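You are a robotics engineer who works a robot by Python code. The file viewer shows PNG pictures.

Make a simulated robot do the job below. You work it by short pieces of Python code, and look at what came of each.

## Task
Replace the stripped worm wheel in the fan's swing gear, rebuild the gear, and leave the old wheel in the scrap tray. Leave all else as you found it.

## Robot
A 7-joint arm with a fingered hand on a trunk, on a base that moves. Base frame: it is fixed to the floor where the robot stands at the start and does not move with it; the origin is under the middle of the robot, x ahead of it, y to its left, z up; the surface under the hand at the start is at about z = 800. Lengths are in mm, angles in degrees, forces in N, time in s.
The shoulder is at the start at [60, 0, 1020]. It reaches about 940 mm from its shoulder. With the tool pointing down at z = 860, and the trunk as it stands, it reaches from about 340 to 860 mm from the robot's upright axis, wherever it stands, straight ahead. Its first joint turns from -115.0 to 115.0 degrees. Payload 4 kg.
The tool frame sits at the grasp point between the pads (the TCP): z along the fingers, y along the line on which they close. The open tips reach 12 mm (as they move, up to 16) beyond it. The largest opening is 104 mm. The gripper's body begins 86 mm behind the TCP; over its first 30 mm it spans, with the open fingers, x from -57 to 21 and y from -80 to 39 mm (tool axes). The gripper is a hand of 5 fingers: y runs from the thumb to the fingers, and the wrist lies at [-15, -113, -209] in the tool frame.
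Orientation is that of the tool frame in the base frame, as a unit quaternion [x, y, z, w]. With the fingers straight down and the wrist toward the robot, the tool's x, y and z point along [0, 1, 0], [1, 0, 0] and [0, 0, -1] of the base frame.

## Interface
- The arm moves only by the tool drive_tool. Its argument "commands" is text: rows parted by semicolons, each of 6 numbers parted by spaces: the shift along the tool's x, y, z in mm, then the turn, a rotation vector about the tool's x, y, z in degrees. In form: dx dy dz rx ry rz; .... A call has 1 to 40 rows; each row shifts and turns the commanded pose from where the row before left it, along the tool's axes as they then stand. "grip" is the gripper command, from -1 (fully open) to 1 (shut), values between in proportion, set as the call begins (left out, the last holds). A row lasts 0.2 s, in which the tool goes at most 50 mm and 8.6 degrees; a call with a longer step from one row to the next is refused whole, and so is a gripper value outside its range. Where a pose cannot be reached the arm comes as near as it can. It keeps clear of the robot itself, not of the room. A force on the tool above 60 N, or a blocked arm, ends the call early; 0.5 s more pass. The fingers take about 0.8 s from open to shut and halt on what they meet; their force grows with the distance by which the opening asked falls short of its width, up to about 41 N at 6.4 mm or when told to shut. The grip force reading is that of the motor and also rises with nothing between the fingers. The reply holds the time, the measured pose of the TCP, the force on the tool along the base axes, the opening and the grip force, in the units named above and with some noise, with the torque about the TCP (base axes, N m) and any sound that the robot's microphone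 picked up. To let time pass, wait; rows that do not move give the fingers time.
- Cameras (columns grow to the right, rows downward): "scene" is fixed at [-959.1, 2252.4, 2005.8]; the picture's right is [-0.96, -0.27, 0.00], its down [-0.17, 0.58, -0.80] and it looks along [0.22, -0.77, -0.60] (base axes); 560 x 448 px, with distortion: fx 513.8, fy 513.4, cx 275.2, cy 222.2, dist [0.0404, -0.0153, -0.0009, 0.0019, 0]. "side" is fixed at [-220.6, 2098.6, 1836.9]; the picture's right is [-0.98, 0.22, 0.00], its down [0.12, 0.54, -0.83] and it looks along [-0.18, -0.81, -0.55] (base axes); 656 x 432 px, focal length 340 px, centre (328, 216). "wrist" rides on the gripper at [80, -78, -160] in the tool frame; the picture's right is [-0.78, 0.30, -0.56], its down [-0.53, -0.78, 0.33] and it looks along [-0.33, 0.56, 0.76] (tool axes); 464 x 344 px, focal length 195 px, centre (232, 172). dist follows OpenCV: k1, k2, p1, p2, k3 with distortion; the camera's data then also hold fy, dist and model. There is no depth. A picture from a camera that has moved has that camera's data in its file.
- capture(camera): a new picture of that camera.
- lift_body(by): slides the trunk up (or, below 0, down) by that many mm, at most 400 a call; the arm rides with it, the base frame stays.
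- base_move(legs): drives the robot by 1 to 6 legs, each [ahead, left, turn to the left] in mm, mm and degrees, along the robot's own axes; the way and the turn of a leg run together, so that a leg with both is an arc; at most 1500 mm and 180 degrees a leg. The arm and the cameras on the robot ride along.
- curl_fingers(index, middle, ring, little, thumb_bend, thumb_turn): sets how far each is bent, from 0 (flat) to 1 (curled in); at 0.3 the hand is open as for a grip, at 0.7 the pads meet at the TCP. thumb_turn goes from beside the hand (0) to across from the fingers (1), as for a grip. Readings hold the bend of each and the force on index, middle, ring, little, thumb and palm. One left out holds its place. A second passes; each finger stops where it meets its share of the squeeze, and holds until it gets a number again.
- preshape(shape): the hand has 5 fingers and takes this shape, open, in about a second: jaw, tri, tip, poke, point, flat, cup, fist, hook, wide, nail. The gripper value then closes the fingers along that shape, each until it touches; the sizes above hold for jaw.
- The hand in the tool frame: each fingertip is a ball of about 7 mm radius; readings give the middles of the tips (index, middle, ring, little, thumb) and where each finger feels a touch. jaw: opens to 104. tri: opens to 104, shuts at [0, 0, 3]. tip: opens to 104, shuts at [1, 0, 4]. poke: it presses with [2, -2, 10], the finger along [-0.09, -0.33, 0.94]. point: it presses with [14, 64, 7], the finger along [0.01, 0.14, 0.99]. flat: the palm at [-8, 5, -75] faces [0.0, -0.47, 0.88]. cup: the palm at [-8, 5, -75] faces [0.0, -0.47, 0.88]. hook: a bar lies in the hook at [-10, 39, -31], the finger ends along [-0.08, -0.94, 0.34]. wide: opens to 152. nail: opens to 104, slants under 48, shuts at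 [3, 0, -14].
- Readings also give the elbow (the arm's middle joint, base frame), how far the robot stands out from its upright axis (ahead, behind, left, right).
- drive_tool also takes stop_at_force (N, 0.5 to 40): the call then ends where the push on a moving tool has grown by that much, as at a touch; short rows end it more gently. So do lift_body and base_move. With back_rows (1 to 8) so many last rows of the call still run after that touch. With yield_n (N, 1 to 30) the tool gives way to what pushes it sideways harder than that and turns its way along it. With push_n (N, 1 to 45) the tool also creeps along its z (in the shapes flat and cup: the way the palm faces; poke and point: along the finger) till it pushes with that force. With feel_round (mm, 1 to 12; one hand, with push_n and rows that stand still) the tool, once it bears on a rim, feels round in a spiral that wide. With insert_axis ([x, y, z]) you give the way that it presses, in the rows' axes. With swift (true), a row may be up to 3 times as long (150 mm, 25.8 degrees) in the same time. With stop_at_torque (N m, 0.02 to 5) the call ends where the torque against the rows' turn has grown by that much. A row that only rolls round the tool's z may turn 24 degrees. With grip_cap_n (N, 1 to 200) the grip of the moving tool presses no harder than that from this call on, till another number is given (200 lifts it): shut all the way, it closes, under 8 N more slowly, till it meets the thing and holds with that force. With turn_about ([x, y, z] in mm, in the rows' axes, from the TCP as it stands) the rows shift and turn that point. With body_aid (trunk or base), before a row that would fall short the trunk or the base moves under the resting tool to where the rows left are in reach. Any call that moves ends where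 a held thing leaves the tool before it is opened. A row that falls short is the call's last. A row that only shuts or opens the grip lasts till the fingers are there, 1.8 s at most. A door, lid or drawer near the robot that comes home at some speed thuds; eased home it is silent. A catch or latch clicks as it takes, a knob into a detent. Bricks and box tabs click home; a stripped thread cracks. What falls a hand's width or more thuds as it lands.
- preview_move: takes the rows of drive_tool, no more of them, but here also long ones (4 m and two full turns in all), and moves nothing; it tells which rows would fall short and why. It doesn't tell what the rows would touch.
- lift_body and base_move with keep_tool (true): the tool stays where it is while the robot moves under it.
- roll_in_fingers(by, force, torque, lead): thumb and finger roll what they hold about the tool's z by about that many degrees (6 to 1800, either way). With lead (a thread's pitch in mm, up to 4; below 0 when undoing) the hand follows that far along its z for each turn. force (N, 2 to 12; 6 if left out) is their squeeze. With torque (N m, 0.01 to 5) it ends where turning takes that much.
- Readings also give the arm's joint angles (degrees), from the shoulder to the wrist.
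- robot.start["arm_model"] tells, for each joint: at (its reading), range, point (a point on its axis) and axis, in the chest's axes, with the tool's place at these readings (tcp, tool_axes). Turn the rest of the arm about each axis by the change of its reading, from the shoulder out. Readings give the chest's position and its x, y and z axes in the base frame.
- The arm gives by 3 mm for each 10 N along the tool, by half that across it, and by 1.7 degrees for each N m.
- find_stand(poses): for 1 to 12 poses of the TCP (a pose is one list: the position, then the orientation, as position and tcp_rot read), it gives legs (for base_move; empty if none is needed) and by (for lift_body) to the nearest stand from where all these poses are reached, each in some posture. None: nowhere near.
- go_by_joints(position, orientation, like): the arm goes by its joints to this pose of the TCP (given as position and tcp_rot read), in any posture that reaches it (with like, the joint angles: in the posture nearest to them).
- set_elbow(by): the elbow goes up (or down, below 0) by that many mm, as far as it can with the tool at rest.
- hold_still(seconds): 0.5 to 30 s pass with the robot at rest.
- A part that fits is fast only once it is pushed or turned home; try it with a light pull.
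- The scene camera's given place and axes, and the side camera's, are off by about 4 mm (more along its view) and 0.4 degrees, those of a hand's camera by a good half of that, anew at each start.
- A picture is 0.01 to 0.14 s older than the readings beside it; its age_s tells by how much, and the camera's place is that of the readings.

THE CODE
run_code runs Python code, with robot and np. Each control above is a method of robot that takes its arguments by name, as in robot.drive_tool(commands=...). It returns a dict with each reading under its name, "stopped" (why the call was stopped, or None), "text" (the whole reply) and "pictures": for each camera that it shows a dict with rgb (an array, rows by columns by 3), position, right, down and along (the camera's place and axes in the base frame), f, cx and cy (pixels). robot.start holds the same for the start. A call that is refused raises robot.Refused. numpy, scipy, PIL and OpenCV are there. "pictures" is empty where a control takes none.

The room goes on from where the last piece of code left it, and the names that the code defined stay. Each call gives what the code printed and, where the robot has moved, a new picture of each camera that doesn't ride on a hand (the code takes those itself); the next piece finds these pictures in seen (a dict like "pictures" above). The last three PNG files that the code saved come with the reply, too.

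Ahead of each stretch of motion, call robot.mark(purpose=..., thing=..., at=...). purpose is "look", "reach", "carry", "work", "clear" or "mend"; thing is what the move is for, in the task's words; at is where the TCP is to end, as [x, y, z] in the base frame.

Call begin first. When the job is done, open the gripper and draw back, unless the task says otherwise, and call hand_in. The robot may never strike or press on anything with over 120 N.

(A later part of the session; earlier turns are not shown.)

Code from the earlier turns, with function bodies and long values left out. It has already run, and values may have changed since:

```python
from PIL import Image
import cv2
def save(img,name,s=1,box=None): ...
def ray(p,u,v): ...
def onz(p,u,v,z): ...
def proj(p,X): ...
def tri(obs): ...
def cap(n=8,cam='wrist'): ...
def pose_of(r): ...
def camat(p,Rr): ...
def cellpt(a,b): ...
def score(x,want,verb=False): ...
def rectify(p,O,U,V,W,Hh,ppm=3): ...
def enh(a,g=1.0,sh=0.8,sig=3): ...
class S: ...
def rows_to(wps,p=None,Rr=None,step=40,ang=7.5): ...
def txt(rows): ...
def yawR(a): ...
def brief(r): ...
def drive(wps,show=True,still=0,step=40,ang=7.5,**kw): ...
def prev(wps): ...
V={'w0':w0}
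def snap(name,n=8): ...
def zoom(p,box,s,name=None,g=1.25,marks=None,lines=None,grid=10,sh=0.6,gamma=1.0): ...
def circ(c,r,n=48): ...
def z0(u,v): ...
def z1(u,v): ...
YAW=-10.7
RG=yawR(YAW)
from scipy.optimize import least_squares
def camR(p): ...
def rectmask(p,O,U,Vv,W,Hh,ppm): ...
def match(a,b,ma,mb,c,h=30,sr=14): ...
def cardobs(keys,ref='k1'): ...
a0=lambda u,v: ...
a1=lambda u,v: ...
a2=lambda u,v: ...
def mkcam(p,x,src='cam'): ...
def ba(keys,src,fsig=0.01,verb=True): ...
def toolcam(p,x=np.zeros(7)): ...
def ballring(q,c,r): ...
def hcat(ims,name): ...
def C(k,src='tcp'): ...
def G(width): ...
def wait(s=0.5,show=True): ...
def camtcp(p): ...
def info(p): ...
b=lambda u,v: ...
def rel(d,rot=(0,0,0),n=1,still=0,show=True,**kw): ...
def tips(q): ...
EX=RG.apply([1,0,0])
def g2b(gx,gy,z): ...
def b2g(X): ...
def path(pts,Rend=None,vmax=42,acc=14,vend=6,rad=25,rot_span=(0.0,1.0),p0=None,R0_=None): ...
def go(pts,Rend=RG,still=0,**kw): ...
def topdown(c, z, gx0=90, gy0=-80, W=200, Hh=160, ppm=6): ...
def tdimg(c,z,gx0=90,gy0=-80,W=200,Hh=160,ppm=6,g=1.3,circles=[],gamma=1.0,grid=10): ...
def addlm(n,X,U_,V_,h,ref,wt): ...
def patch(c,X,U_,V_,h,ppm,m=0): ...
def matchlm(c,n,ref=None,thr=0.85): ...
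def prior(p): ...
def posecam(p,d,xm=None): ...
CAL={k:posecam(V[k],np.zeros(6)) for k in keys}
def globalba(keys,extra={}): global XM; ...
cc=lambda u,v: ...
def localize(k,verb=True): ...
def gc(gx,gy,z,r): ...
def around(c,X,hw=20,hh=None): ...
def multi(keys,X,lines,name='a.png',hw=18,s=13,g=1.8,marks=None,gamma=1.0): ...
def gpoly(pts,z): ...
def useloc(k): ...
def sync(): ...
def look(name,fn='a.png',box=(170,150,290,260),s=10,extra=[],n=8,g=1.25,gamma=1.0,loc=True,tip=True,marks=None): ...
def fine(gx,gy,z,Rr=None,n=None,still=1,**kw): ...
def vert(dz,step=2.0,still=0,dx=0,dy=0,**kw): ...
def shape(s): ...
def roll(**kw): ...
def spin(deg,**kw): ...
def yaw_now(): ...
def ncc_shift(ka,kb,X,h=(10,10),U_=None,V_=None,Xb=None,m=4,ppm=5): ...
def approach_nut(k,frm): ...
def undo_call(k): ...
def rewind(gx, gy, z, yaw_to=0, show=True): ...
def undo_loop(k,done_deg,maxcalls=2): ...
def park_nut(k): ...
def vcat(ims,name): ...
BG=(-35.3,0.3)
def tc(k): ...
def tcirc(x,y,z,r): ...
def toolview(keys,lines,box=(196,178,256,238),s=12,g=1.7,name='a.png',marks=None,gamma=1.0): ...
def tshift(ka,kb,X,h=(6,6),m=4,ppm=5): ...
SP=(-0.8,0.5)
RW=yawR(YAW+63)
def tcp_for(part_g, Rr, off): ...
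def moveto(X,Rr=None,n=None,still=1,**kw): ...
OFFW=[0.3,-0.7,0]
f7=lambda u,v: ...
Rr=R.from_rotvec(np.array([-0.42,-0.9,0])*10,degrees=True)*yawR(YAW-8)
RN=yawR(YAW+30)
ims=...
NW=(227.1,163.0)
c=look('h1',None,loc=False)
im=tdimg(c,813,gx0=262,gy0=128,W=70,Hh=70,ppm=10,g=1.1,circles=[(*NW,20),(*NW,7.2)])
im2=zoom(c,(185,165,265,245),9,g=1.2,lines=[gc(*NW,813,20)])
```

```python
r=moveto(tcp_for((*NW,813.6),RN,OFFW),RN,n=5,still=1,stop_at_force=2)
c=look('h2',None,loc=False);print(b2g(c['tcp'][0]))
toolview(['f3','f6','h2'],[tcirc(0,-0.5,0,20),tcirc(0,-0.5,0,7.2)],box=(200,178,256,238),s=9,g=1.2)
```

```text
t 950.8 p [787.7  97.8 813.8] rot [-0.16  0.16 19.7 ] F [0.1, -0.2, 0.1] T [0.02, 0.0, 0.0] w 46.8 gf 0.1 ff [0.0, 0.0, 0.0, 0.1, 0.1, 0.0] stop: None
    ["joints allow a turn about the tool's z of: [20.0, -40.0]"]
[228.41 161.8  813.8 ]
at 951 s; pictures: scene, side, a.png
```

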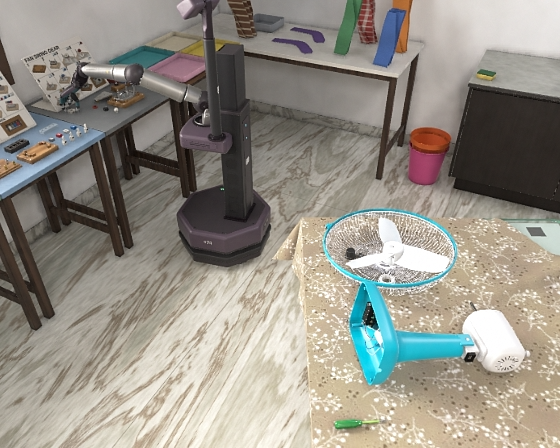

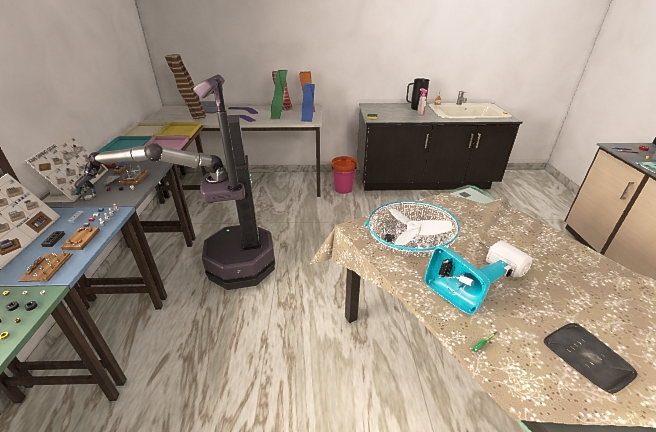

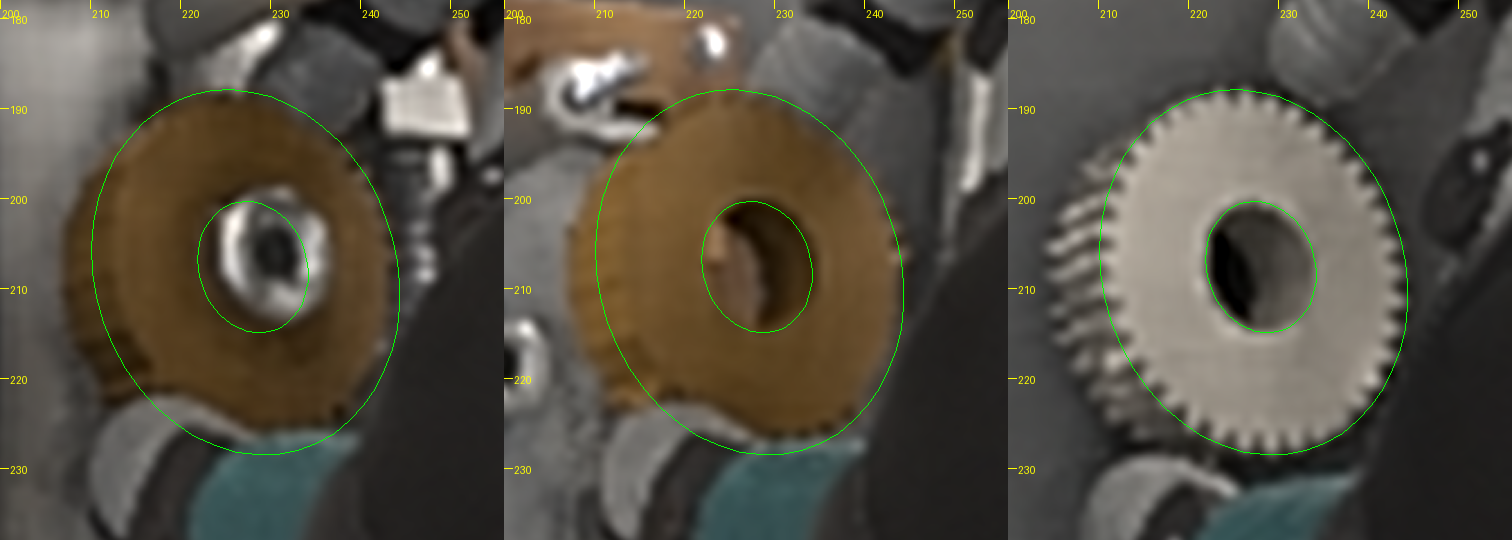

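```python
r=rel([0,0,0],still=2,grip=1,grip_cap_n=5)
c=look('h3',None,loc=False)
toolview(['f6','h2','h3'],[tcirc(0,-0.5,0,20),tcirc(0,-0.5,0,7.2)],box=(200,178,256,238),s=9,g=1.2)
print(tshift('h2','h3',[0,-0.5,0],h=(11,11)))
```

```text
t 952.5 p [787.6  97.8 813.8] rot [-0.16  0.16 19.7 ] F [0.3, -1.1, 0.2] T [-0.04, -0.01, -0.01] w 33.7 gf 5.1 ff [4.8, 0.0, 0.0, 0.0, 4.8, 0.0] stop: None
    ['mean force: [0.08, -0.09, 0.27]', 'touch: [[0.6, 18.6, 4.4], -, -, -, [0.1, -19.5, 3.0]]', "joints allow a turn about the tool's z of: [20.0, -40.0]"]
   tips [-0.1, 22.5, 3.7] [-9.2, -2.8, -55.2] [-0.4, -24.9, 2.4]
[-0.07  0.26  0.99]
at 953 s; pictures: scene, side, a.png
```

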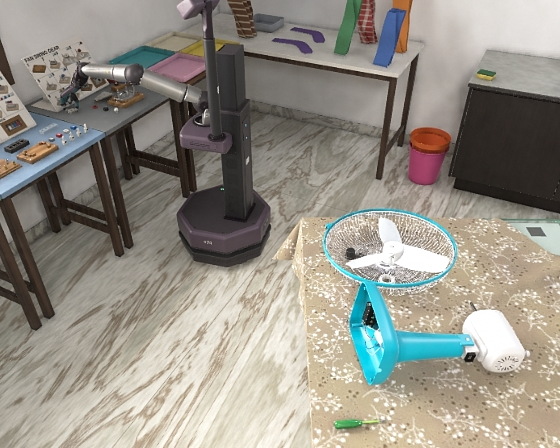

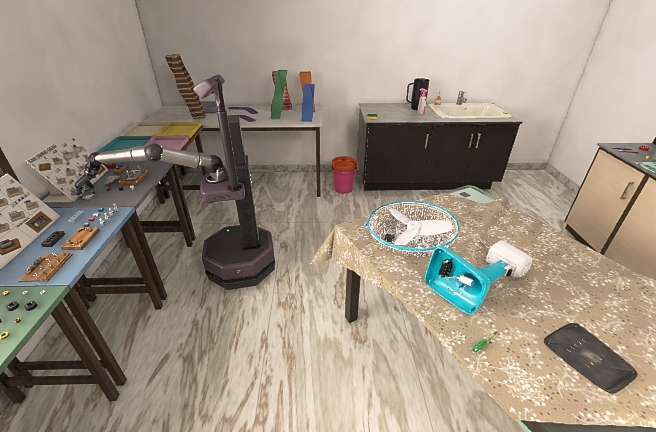

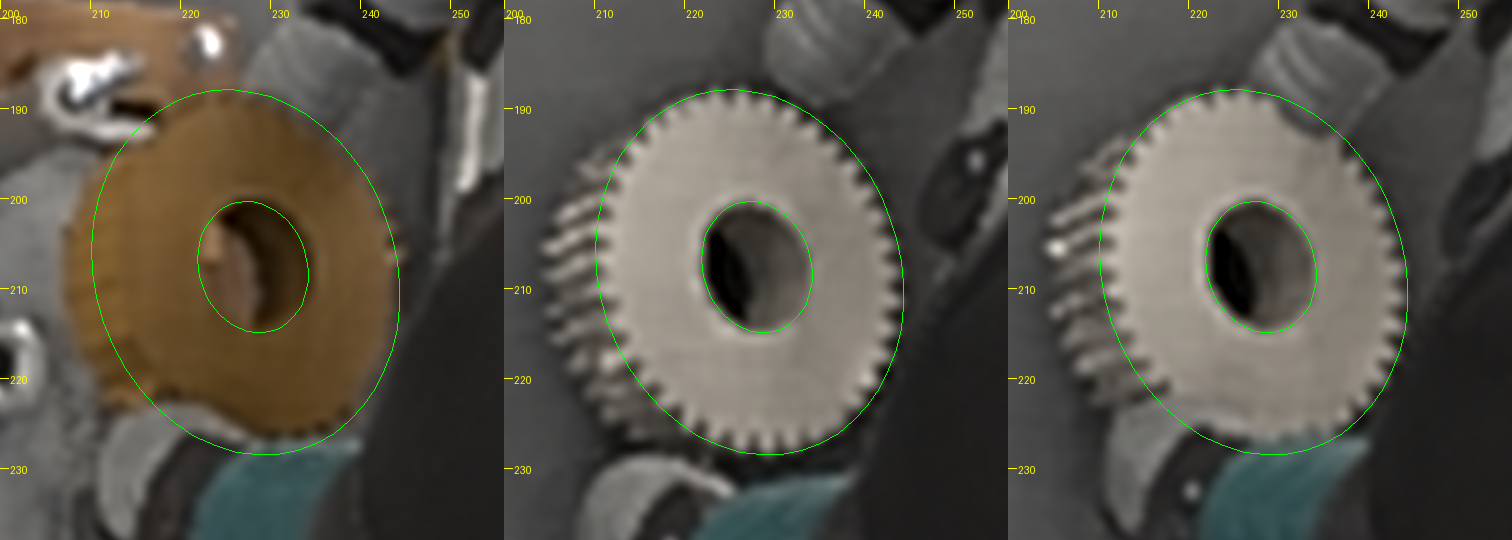

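```python
robot.mark(purpose='carry',thing='new worm wheel',at=g2b(*SP,840.3).round(1).tolist())
sync()
pts=[g2b(*NW,880),g2b(100,70,925),tcp_for((*SP,925),RW,OFFW),tcp_for((*SP,900),RW,OFFW)]
prev([(pts[0],RN),(pts[1],yawR(YAW+48)),(pts[2],RW),(tcp_for((*SP,840),RW,OFFW),RW)])
for k in('f2','f3','f4','f5','f6'): print(k,b2g(CAL[k]['tcp'][0]),(RG.inv()*CAL[k]['tcp'][1]).as_rotvec(degrees=True))
r=go(pts,RW,rad=45,rot_span=(0.15,0.85),vend=4,still=1)
c=look('h4','a.png',box=(150,140,300,290),s=6,extra=[gc(*SP,845.4,7),gc(*BG,851,7)])
print(tshift('h3','h4',[0,-0.5,0],h=(11,11)))
```

```text
every row is in reach
fingertips at the last pose, as now bent (base frame): [[602.0, -78.0, 836.0], [593.0, -104.0, 895.0], [603.0, -117.0, 902.0], [613.0, -125.0, 907.0], [572.0, -116.0, 838.0]]
f2 [ -0.84   0.66 839.85] [ -0.04   0.21 -63.17]
f3 [ -1.08   0.66 839.68] [ -0.05   0.22 -63.14]
f4 [ -0.53   0.3  850.28] [ -0.01   0.23 -63.17]
f5 [ -0.68   0.37 863.19] [ -0.03   0.19 -63.16]
f6 [  0.14  -0.15 911.76] [  0.05  -0.22 -63.26]
t 955.8 p [588.3 -96.6 900.3] rot [-0.08  0.25 52.19] F [-0.3, -0.5, 0.2] T [-0.02, -0.02, 0.01] w 33.7 gf 4.7 ff [4.9, 0.0, 0.0, 0.0, 4.8, 0.0] stop: None
    ['touch: [[1.5, 19.1, 4.6], -, -, -, [-0.4, -19.0, 2.8]]', "joints allow a turn about the tool's z of: [90.0, -60.0]"]
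   loc h4 n 20 near 14 d [ 0.12 -0.01 -0.92 -0.02  0.13 -0.06] rms 0.29 TCP(g) [  0.38   2.08 899.38] tilt(g) [  0.5   -0.07 -62.81]
[-0.15  0.02  0.94]
at 956 s; pictures: scene, side, a.png
```

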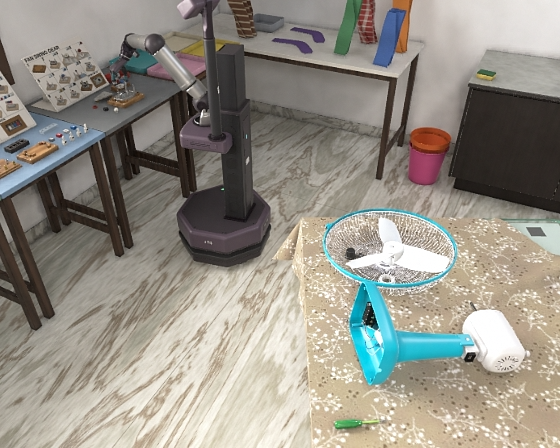

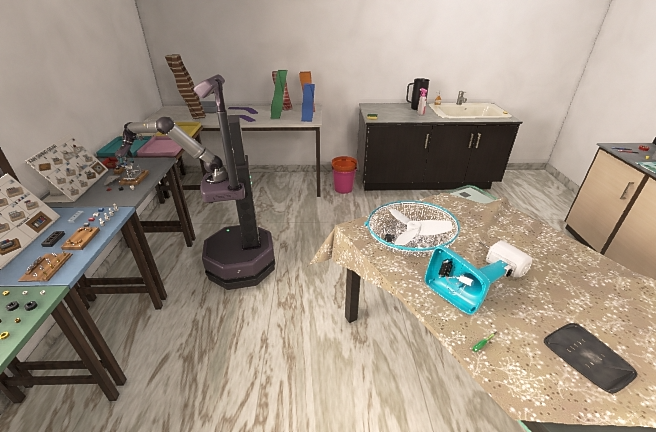

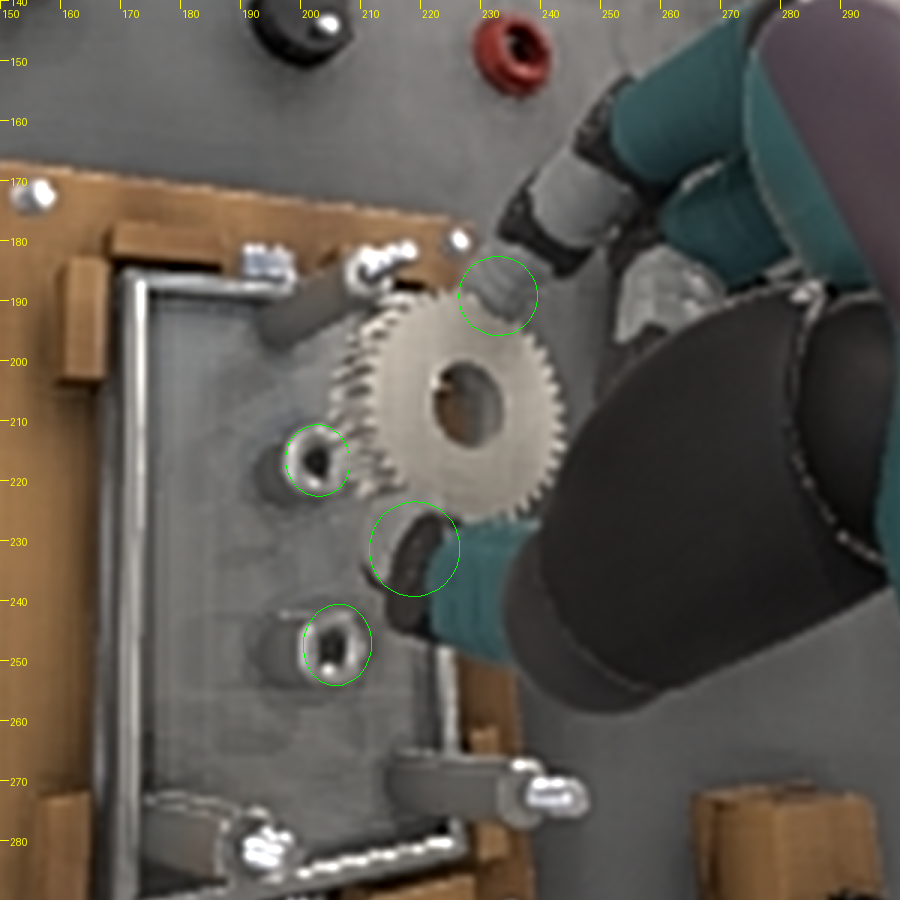

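```python
WT=(-0.7,0.5)
fine(*WT,862,RW,n=6)
c=look('h5','a.png',box=(185,165,265,245),s=10,extra=[gc(*SP,845.4,7),gc(*BG,851,7)])
print(tshift('h3','h5',[0,-0.5,0],h=(11,11)))
toolview(['f5','h5'],[tcirc(0,-0.5,0,20),tcirc(0,-0.5,0,7.2)],box=(190,170,256,238),s=10,g=1.3,name='b.png')
```

```text
t 957.5 p [586.4 -97.7 864.7] rot [-0.17 -0.17 52.19] F [0.2, -0.2, -0.2] T [-0.01, 0.0, 0.01] w 33.7 gf 4.5 ff [4.9, 0.0, 0.0, 0.0, 4.9, 0.0] stop: None
    ['touch: [[0.4, 18.2, 4.0], -, -, -, [0.3, -19.6, 3.0]]', "joints allow a turn about the tool's z of: [90.0, -70.0]"]
   loc h5 n 20 near 11 d [ 0.51 -1.07 -0.68 -0.04  0.15 -0.06] rms 0.27 TCP(g) [ -2.02   1.   864.02] tilt(g) [ -0.02   0.05 -62.83]
[ 0.19 -0.74  0.95]
at 958 s; pictures: scene, side, a.png, b.png
```

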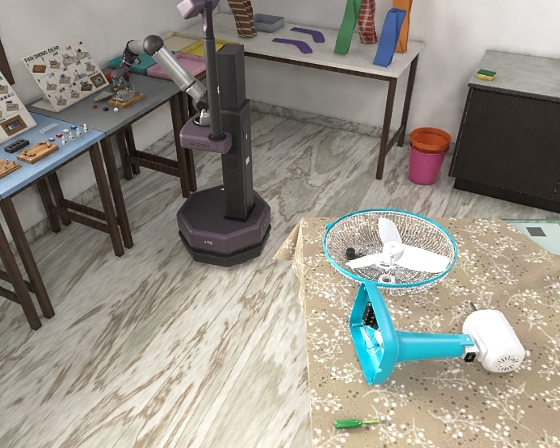

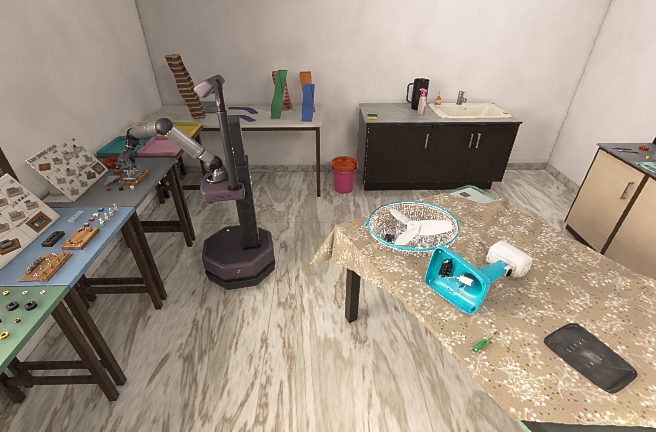

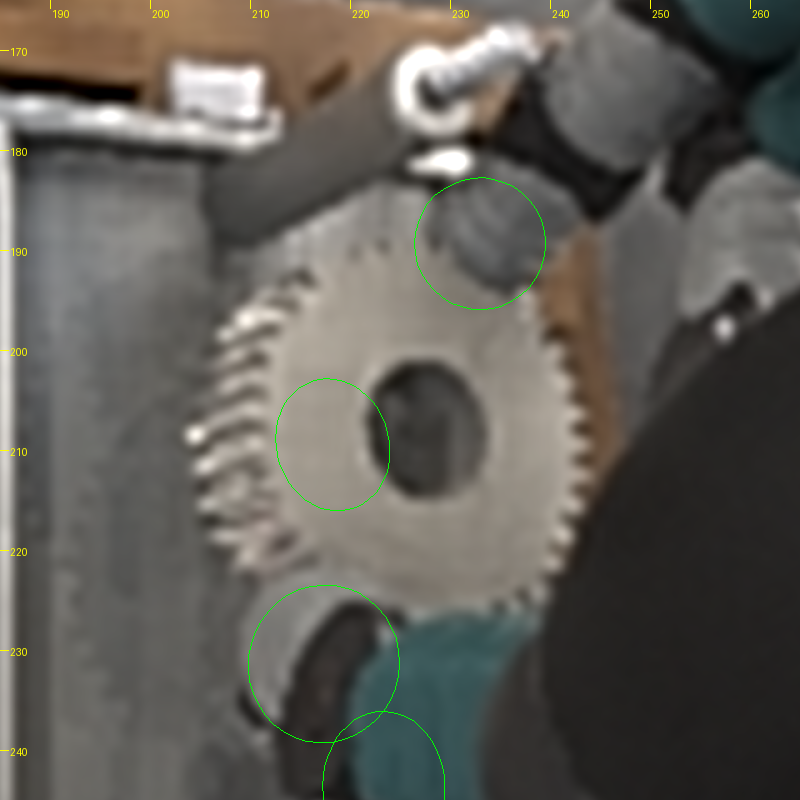

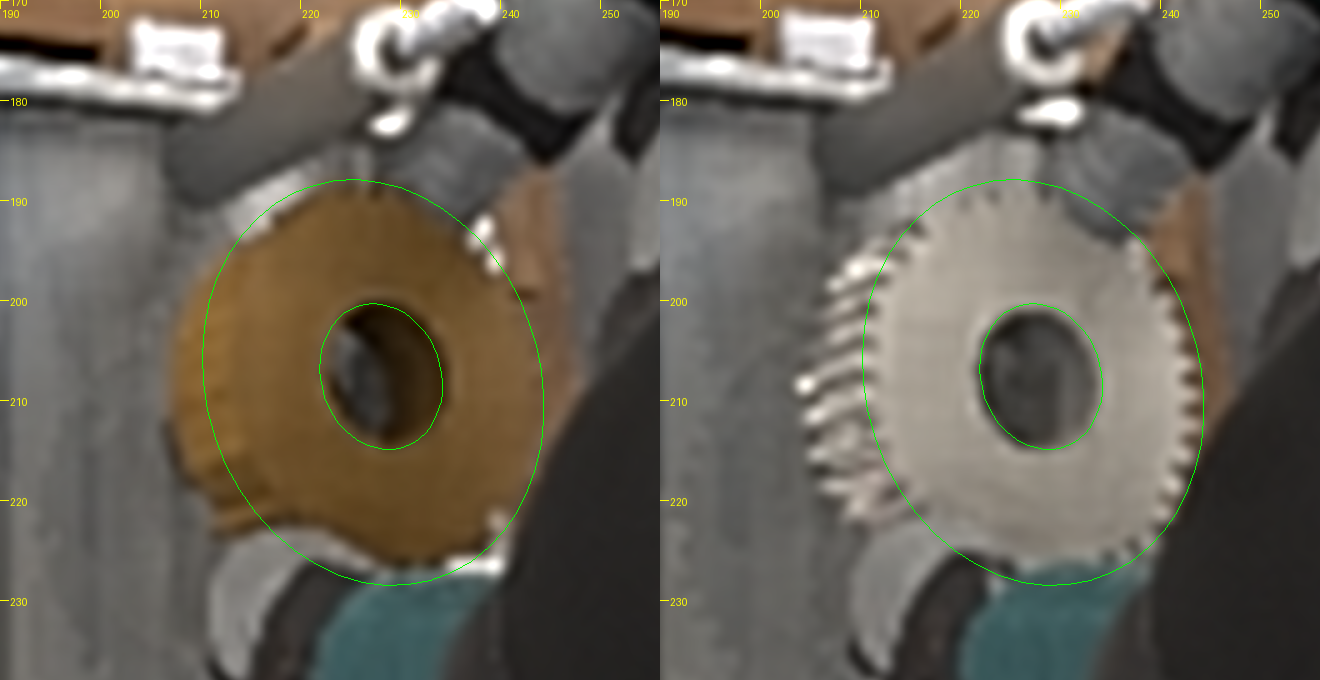

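```python
for k in('h3','h4','h5'): print(k,V[k]['r']['fingertips'][0],V[k]['r']['fingertips'][4],V[k]['r']['touch'],V[k]['r']['width'])
c=look('h5b',None)
toolview(['h3','h4','h5b'],[tcirc(0,-0.5,0,20),tcirc(0,-0.5,0,7.2),tcirc(0,-0.5,12,20)],box=(198,178,252,240),s=9,g=1.2)
print(tshift('h3','h5b',[0,-0.5,0],h=(11,11)))
```

```text
h3 [-0.1, 22.5, 3.7] [-0.4, -24.9, 2.4] [[0.6, 18.6, 4.4], None, None, None, [0.1, -19.5, 3.0]] 33.7
h4 [-0.1, 22.5, 3.7] [-0.4, -24.9, 2.4] [[1.5, 19.1, 4.6], None, None, None, [-0.4, -19.0, 2.8]] 33.7
h5 [-0.1, 22.5, 3.7] [0.9, -25.3, 3.2] [[0.4, 18.2, 4.0], None, None, None, [0.3, -19.6, 3.0]] 33.7
   loc h5b n 20 near 11 d [ 0.51 -1.07 -0.68 -0.04  0.15 -0.06] rms 0.27 TCP(g) [ -2.02   1.   864.02] tilt(g) [ -0.02   0.05 -62.83]
[ 0.19 -0.74  0.95]
at 958 s; pictures: a.png
```

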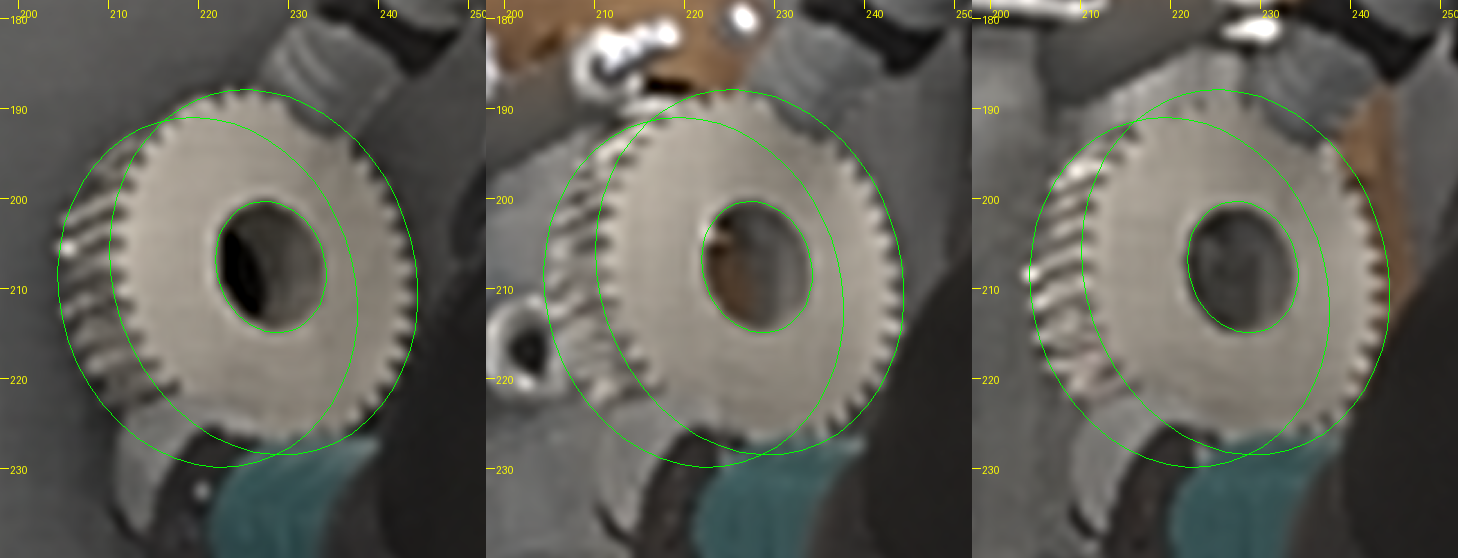

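```python
WT=(-0.5,0.75)
fine(*WT,859.5,RW,n=3)
c=look('h6',None)
print(tshift('h3','h6',[0,-0.5,0],h=(11,11)),S.r['fingertips'][0],S.r['fingertips'][4])
toolview(['h5b','h6'],[tcirc(0,-0.5,0,20),tcirc(0,-0.5,0,7.2),tcirc(0,-0.5,12,20)],box=(198,178,252,240),s=9,g=1.2)
```

```text
t 958.5 p [586.  -96.3 859.5] rot [-0.17 -0.17 52.19] F [-0.1, 0.8, -0.4] T [0.0, 0.0, 0.01] w 32.8 gf 5.2 ff [5.1, 0.1, 0.1, 0.0, 5.1, 0.0] stop: None
    ['touch: [[-0.5, 18.1, 4.5], -, -, -, [0.0, -18.8, 2.7]]', "joints allow a turn about the tool's z of: [90.0, -70.0]"]
   loc h6 n 20 near 11 d [ 0.47 -0.72 -0.97 -0.03  0.09 -0.06] rms 0.27 TCP(g) [ -0.38   0.25 858.53] tilt(g) [ -0.08   0.   -62.83]
[-0.15 -0.76  0.93] [-0.1, 22.5, 3.7] [-0.2, -25.2, 2.8]
at 959 s; pictures: scene, side, a.png
```

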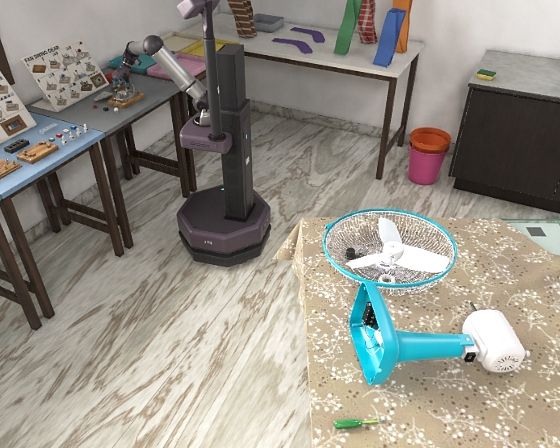

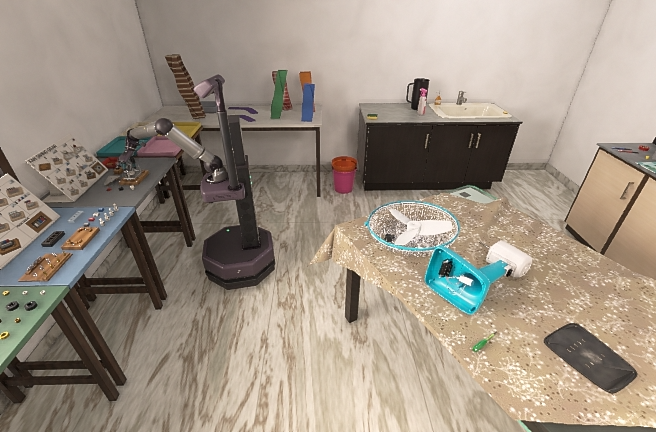

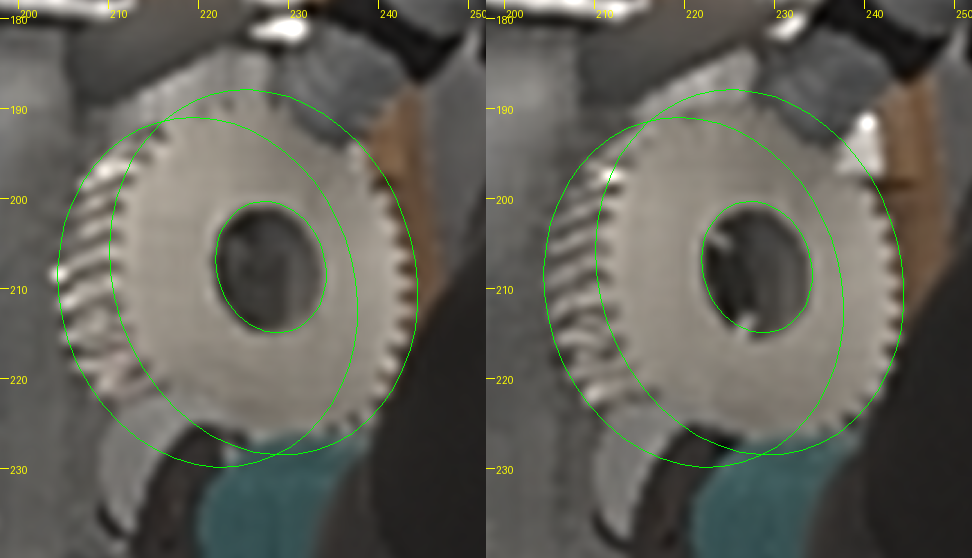

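```python
sync()
r=drive([(g2b(-0.4,0.65,857.5),None,1.0),(g2b(-0.4,0.65,838.5),None,1.2)],stop_at_force=2.5)
c=look('h7',None)
print(tshift('h3','h7',[0,-0.5,0],h=(11,11)),S.r['fingertips'][0],S.r['fingertips'][4])
toolview(['f4','f3','h7'],[tcirc(0,-0.5,0,20),tcirc(0,-0.5,0,7.2),tcirc(0,-0.5,12,20)],box=(198,178,252,240),s=9,g=1.2)
```

```text
t 962.9 p [587.1 -95.8 841.5] rot [-0.17 -0.17 52.19] F [0.1, -1.9, 0.4] T [-0.04, 0.02, 0.02] w 33.3 gf 4.9 ff [4.7, 0.1, 0.0, 0.1, 5.1, 0.1] stop: stopped in row 18: the force on the tool changed by as much as was asked; the commanded pose now lies on the row's line, as far along as the tool got
    ['touch: [[-0.3, 18.3, 4.2], -, -, -, [0.1, -19.8, 3.4]]', "joints allow a turn about the tool's z of: [90.0, -80.0]", "stopped in row 18: the force on the tool changed by as much as was asked; the commanded pose now lies on the row's line, as far along as the tool got"]
   loc h7 n 21 near 11 d [-0.44 -0.73 -0.8  -0.04  0.19 -0.06] rms 0.33 TCP(g) [  0.13   0.34 840.7 ] tilt(g) [  0.03  -0.04 -62.84]
[-5.18  7.65  0.34] [-0.1, 22.5, 3.7] [-0.2, -25.2, 2.8]
at 963 s; pictures: scene, side, a.png
```

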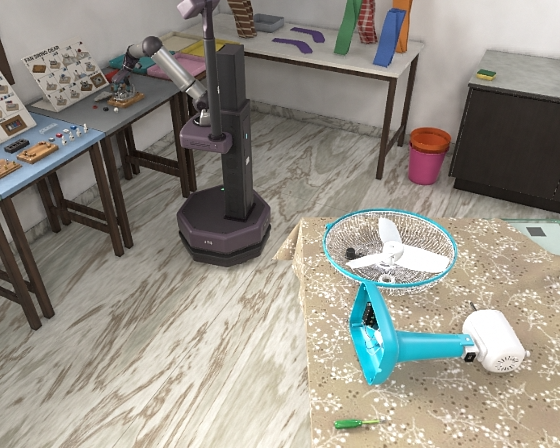

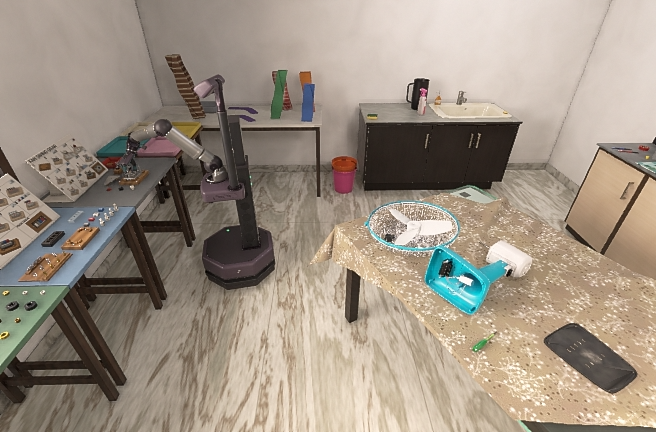

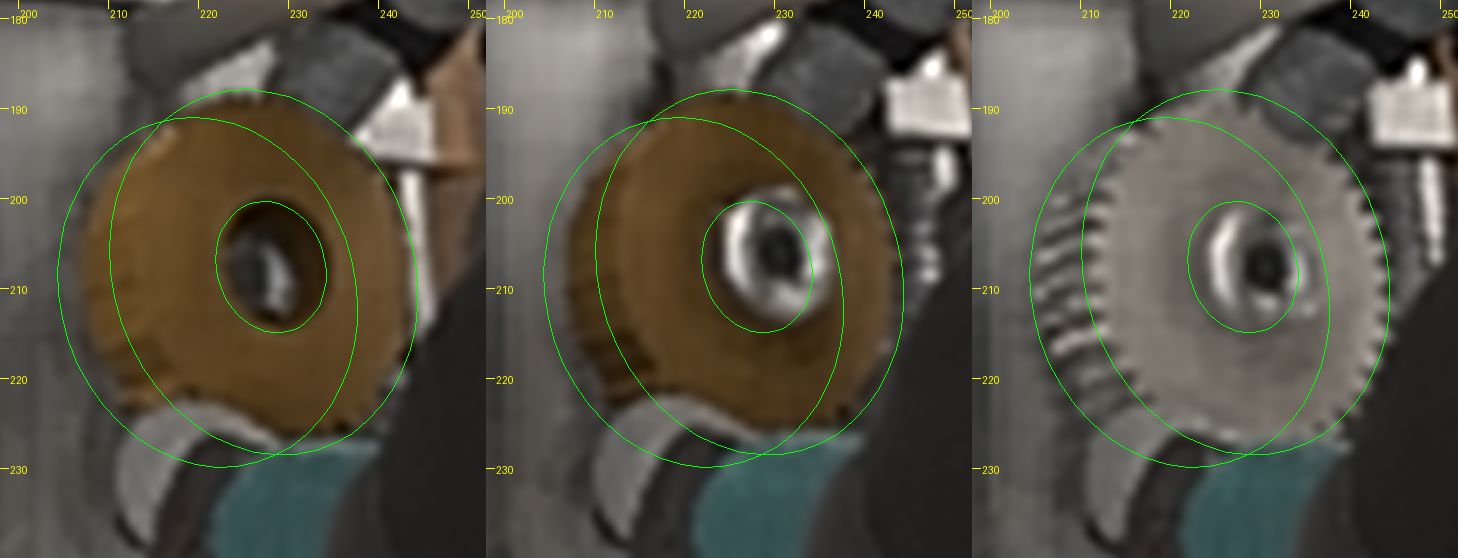

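```python
sync()
r=drive([(S.p-EX*0.7+[0,0,-0.3],None,1.0),(S.p-EX*0.7+[0,0,-3.3],None,0.6)],stop_at_force=2.5)
r=wait(0.5)
c=look('h8',None)
toolview(['f3','h7','h8'],[tcirc(0,-0.5,0,20),tcirc(0,-0.5,0,7.2),tcirc(0,-0.5,12,20)],box=(198,178,252,240),s=9,g=1.2)
```

```text
t 964.4 p [587.1 -96.1 841.6] rot [-0.17 -0.17 52.19] F [0.1, -0.1, 1.1] T [0.02, -0.01, -0.01] w 33.3 gf 5.1 ff [5.1, 0.1, 0.1, 0.0, 4.9, 0.1] stop: stopped in row 5: the force on the tool changed by as much as was asked; the commanded pose now lies on the row's line, as far along as the tool got
    ['touch: [[0.1, 17.9, 4.3], -, -, -, [0.4, -18.7, 3.1]]', "joints allow a turn about the tool's z of: [90.0, -80.0]", "stopped in row 5: the force on the tool changed by as much as was asked; the commanded pose now lies on the row's line, as far along as the tool got"]
t 964.9 p [587.  -96.2 841.6] rot [-0.17 -0.17 52.19] F [0.3, 0.7, 0.7] T [-0.01, -0.04, 0.03] w 33.3 gf 4.8 ff [5.0, 0.1, 0.0, 0.0, 4.9, 0.0] stop: None
    ['mean force: [0.02, -0.25, 0.85]', 'touch: [[-0.1, 18.4, 4.0], -, -, -, [-0.1, -19.4, 2.7]]']
   tips [-0.1, 22.5, 3.7] [-0.2, -25.2, 2.8] bend [0.57, 1.0, 1.0, 1.0, 0.57, 1.0]
   loc h8 n 21 near 11 d [-0.56 -0.84 -0.5  -0.06  0.23 -0.05] rms 0.31 TCP(g) [ -0.4    0.22 841.1 ] tilt(g) [  0.06  -0.04 -62.86]
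at 965 s; pictures: scene, side, a.png
```

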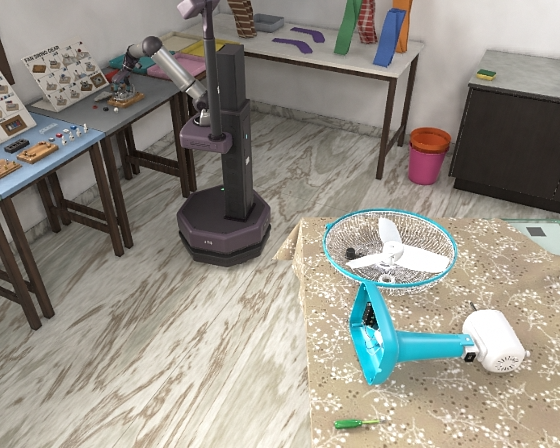

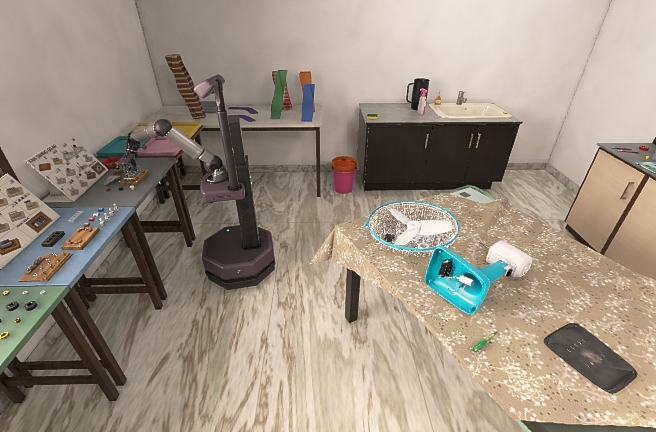

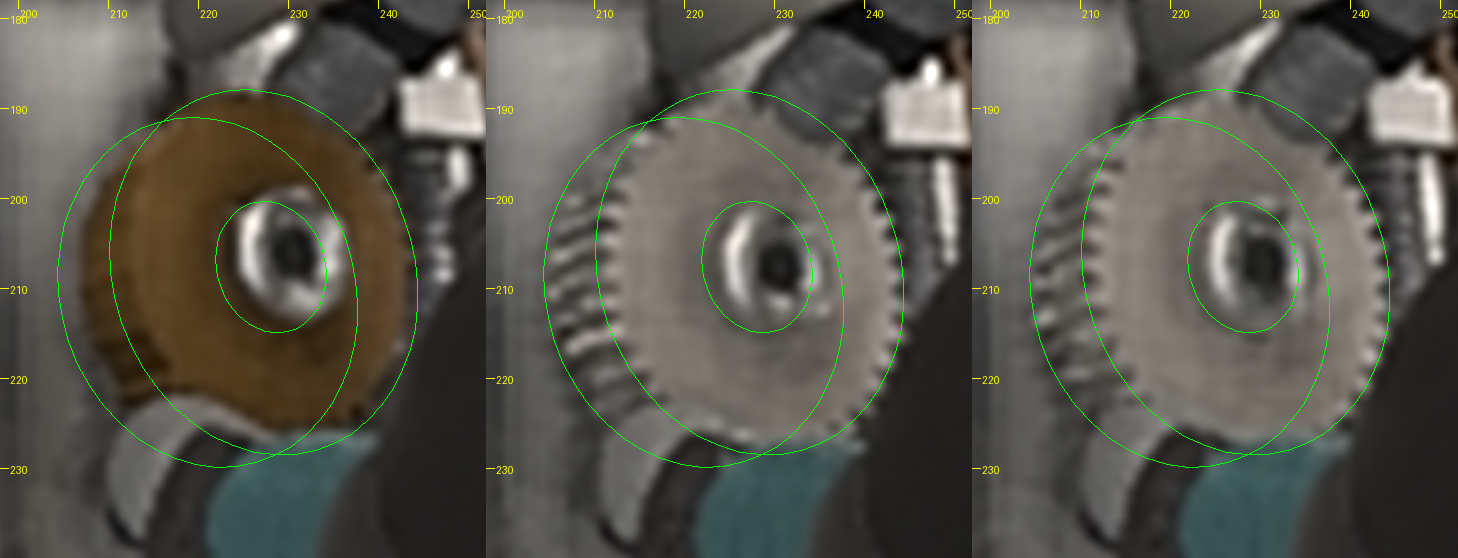

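```python
robot.mark(purpose='clear',thing='new worm wheel',at=g2b(*SP,905).round(1).tolist())
rel([0,0,0],still=1,grip=G(44))
c=look('h9',None)
sync()
r=go([g2b(-0.8,0.6,905)],RW,vend=10)
c=look('h10',None)
for k in('f0','f1','f2'): print(k,b2g(CAL[k]['tcp'][0]))
ims=[tdimg(CAL[k],839.8,gx0=30,gy0=-30,W=60,Hh=65,ppm=8,g=1.3,circles=[(*SP,19.7),(*SP,7.2)]) for k in('f2','h9','h10')]
hcat(ims,'a.png')
ims=[zoom(CAL[k],(196,178,256,238),6,g=1.5) for k in('e0','e2','e4','e7')]
ims2=[zoom(CAL[k],(196,178,256,238),6,g=1.5) for k in('e8','e9','e10','e11')]
vcat([hcat(ims,'b.png'),hcat(ims2,'b.png')],'b.png') if False else None
a_=np.vstack([np.hstack([np.array(i) for i in ims]),np.hstack([np.array(i) for i in ims2])]);Image.fromarray(a_).save('b.png')
```

```text
t 966.3 p [587.  -96.1 841.4] rot [-0.17 -0.17 52.19] F [-0.8, 0.7, -0.2] T [0.0, 0.01, 0.03] w 43.2 gf 0.0 ff [0.3, 0.1, 0.0, 0.0, 0.0, 0.0] stop: None
    ['mean force: [0.19, -0.06, 0.39]', "joints allow a turn about the tool's z of: [90.0, -80.0]"]
   tips [-0.1, 27.7, 4.1] [-8.9, -4.3, -51.7] [-0.5, -30.5, 2.8]
   loc h9 n 21 near 11 d [-0.68 -0.96 -0.41 -0.04  0.26 -0.06] rms 0.3 TCP(g) [ -0.45   0.1  840.99] tilt(g) [  0.06   0.01 -62.84]
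t 967.8 p [586.1 -96.4 906.3] rot [ 0.    0.   52.66] F [0.0, -0.1, -0.5] T [-0.01, -0.03, 0.0] w 42.9 gf 0.1 ff [0.0, 0.0, 0.0, 0.1, 0.1, 0.1] stop: None
    ["joints allow a turn about the tool's z of: [90.0, -60.0]"]
   loc h10 n 20 near 16 d [ 0.17 -0.57 -1.02 -0.04  0.16 -0.01] rms 0.31 TCP(g) [ -0.37   0.03 905.28] tilt(g) [  0.12   0.12 -63.37]
f0 [ -2.65   2.4  903.31]
f1 [  0.26   2.36 857.71]
f2 [ -0.84   0.66 839.85]
at 968 s; pictures: scene, side, a.png, b.png
```

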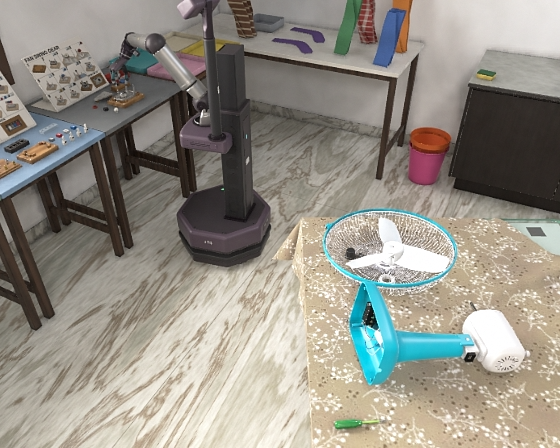

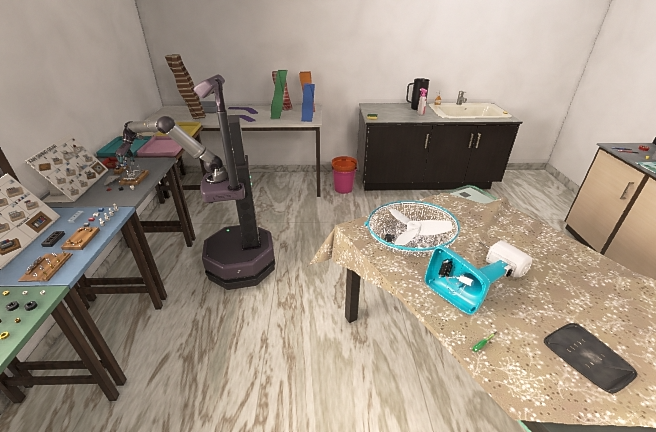

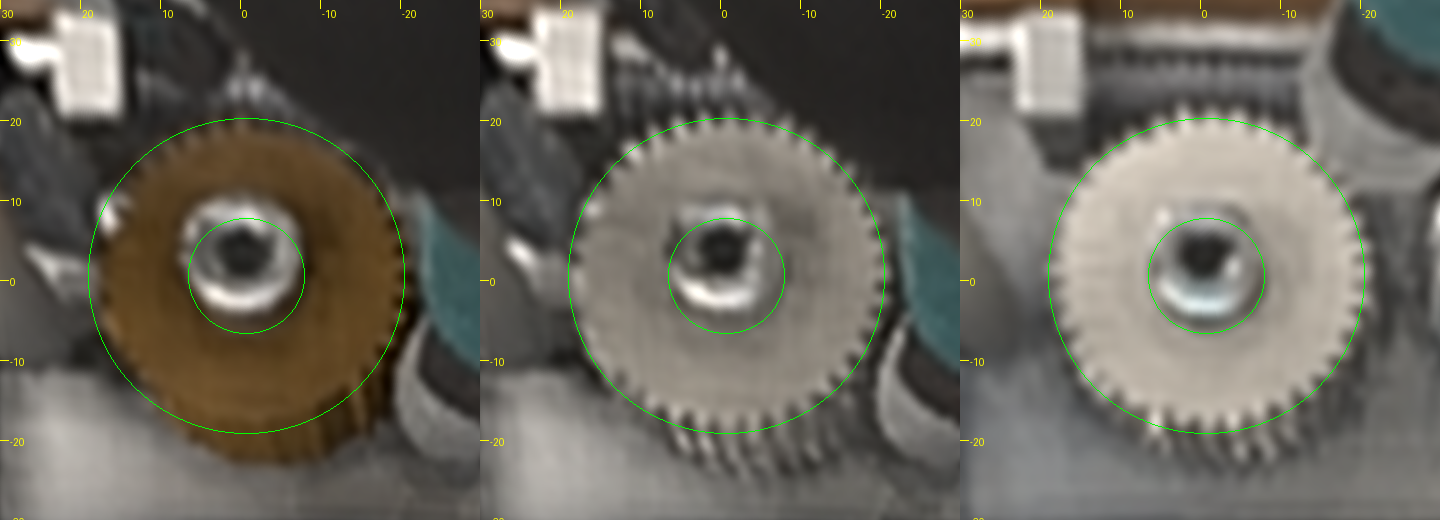

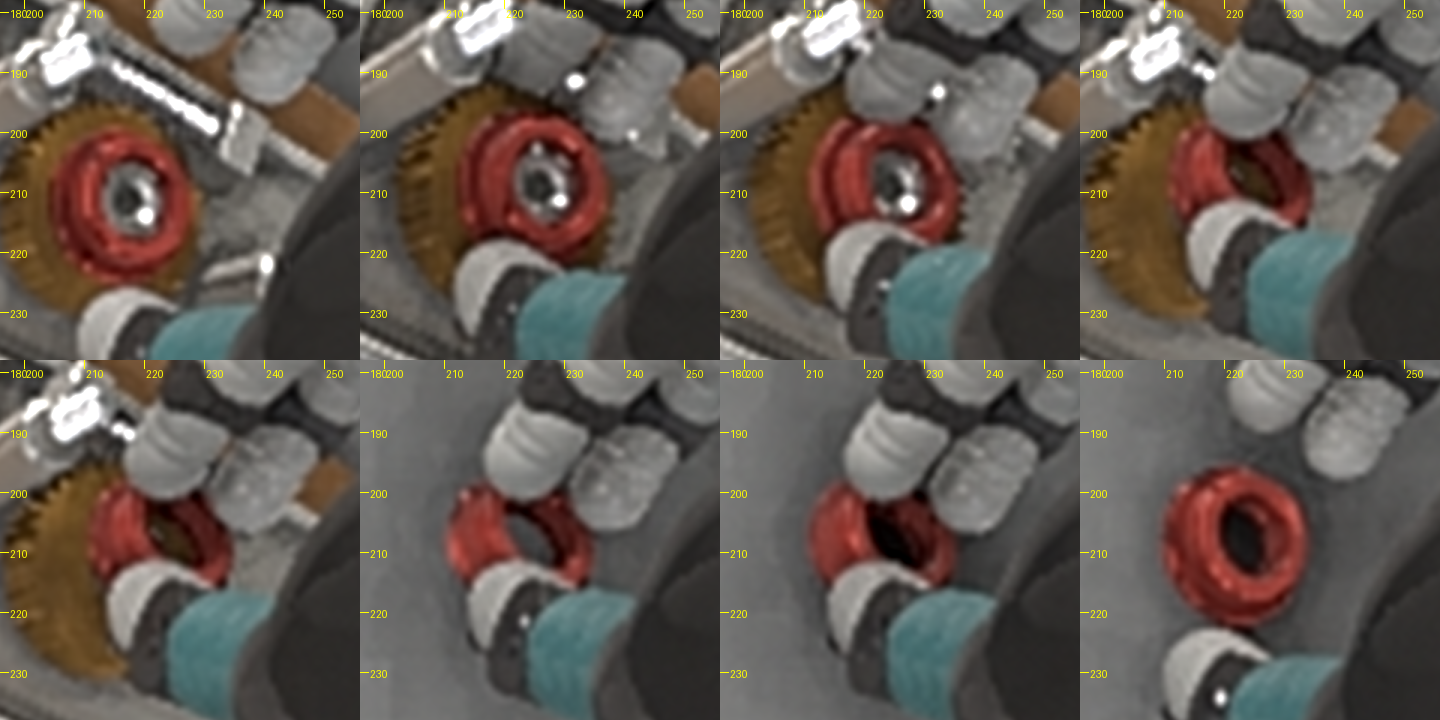

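```python
ims=[tdimg(CAL[k],839.8,gx0=25,gy0=-27,W=52,Hh=54,ppm=13,g=1.4,circles=[(*SP,19.7),(*SP,7.2)],gamma=1.0) for k in('f0','h10')]
hcat(ims,'a.png')
def rimfit(c,z,c0,r0,dr=3.0,angs=None,sign=-1,ch=None,ppm=8):
    # radial edge search around a circle on the plane z; returns centre and radius (gear frame)
    angs=np.radians(np.arange(0,360,2)) if angs is None else np.radians(angs)
    rr=np.arange(r0-dr,r0+dr,0.1);img=np.asarray(c['rgb'],np.float32);img=img.mean(2) if ch is None else ch(img)
    c0=np.array(c0,float)
    for it in range(3):
        pts=[];wts=[]
        X=np.array([[g2b(c0[0]+r*np.cos(a),c0[1]+r*np.sin(a),z) for r in rr] for a in angs])
        uv=proj(c,X).astype(np.float32)-0.5
        pr=cv2.remap(img,uv[...,0],uv[...,1],cv2.INTER_CUBIC)
        pr=cv2.GaussianBlur(pr,(0,0),sigmaX=3,sigmaY=2.5)
        g=np.gradient(pr,axis=1)*sign;i=g.argmax(1)
        P_=np.c_[c0[0]+rr[i]*np.cos(angs),c0[1]+rr[i]*np.sin(angs)]
        o=least_squares(lambda x:np.hypot(*(P_-x[:2]).T)-x[2],[*c0,r0],loss='cauchy',f_scale=0.25);c0=o.x[:2]
    return np.r_[o.x,np.median(np.abs(o.fun))]
for k in('h9','h10'): print(k,rimfit(CAL[k],839.8,SP,19))
for k in('f0','f1','f2'): print(k,rimfit(CAL[k],839.8,SP,19,ch=lambda im:im[...,0]-im[...,2]))
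```

```text
h9 [-0.95  1.31 19.54  0.33]
h10 [-1.43  1.32 19.44  0.2 ]
f0 [-1.86 -0.6  19.69  0.41]
f1 [-3.06 -1.5  20.42  0.67]
f2 [-1.88 -0.3  19.36  0.53]
at 968 s; pictures: a.png
```

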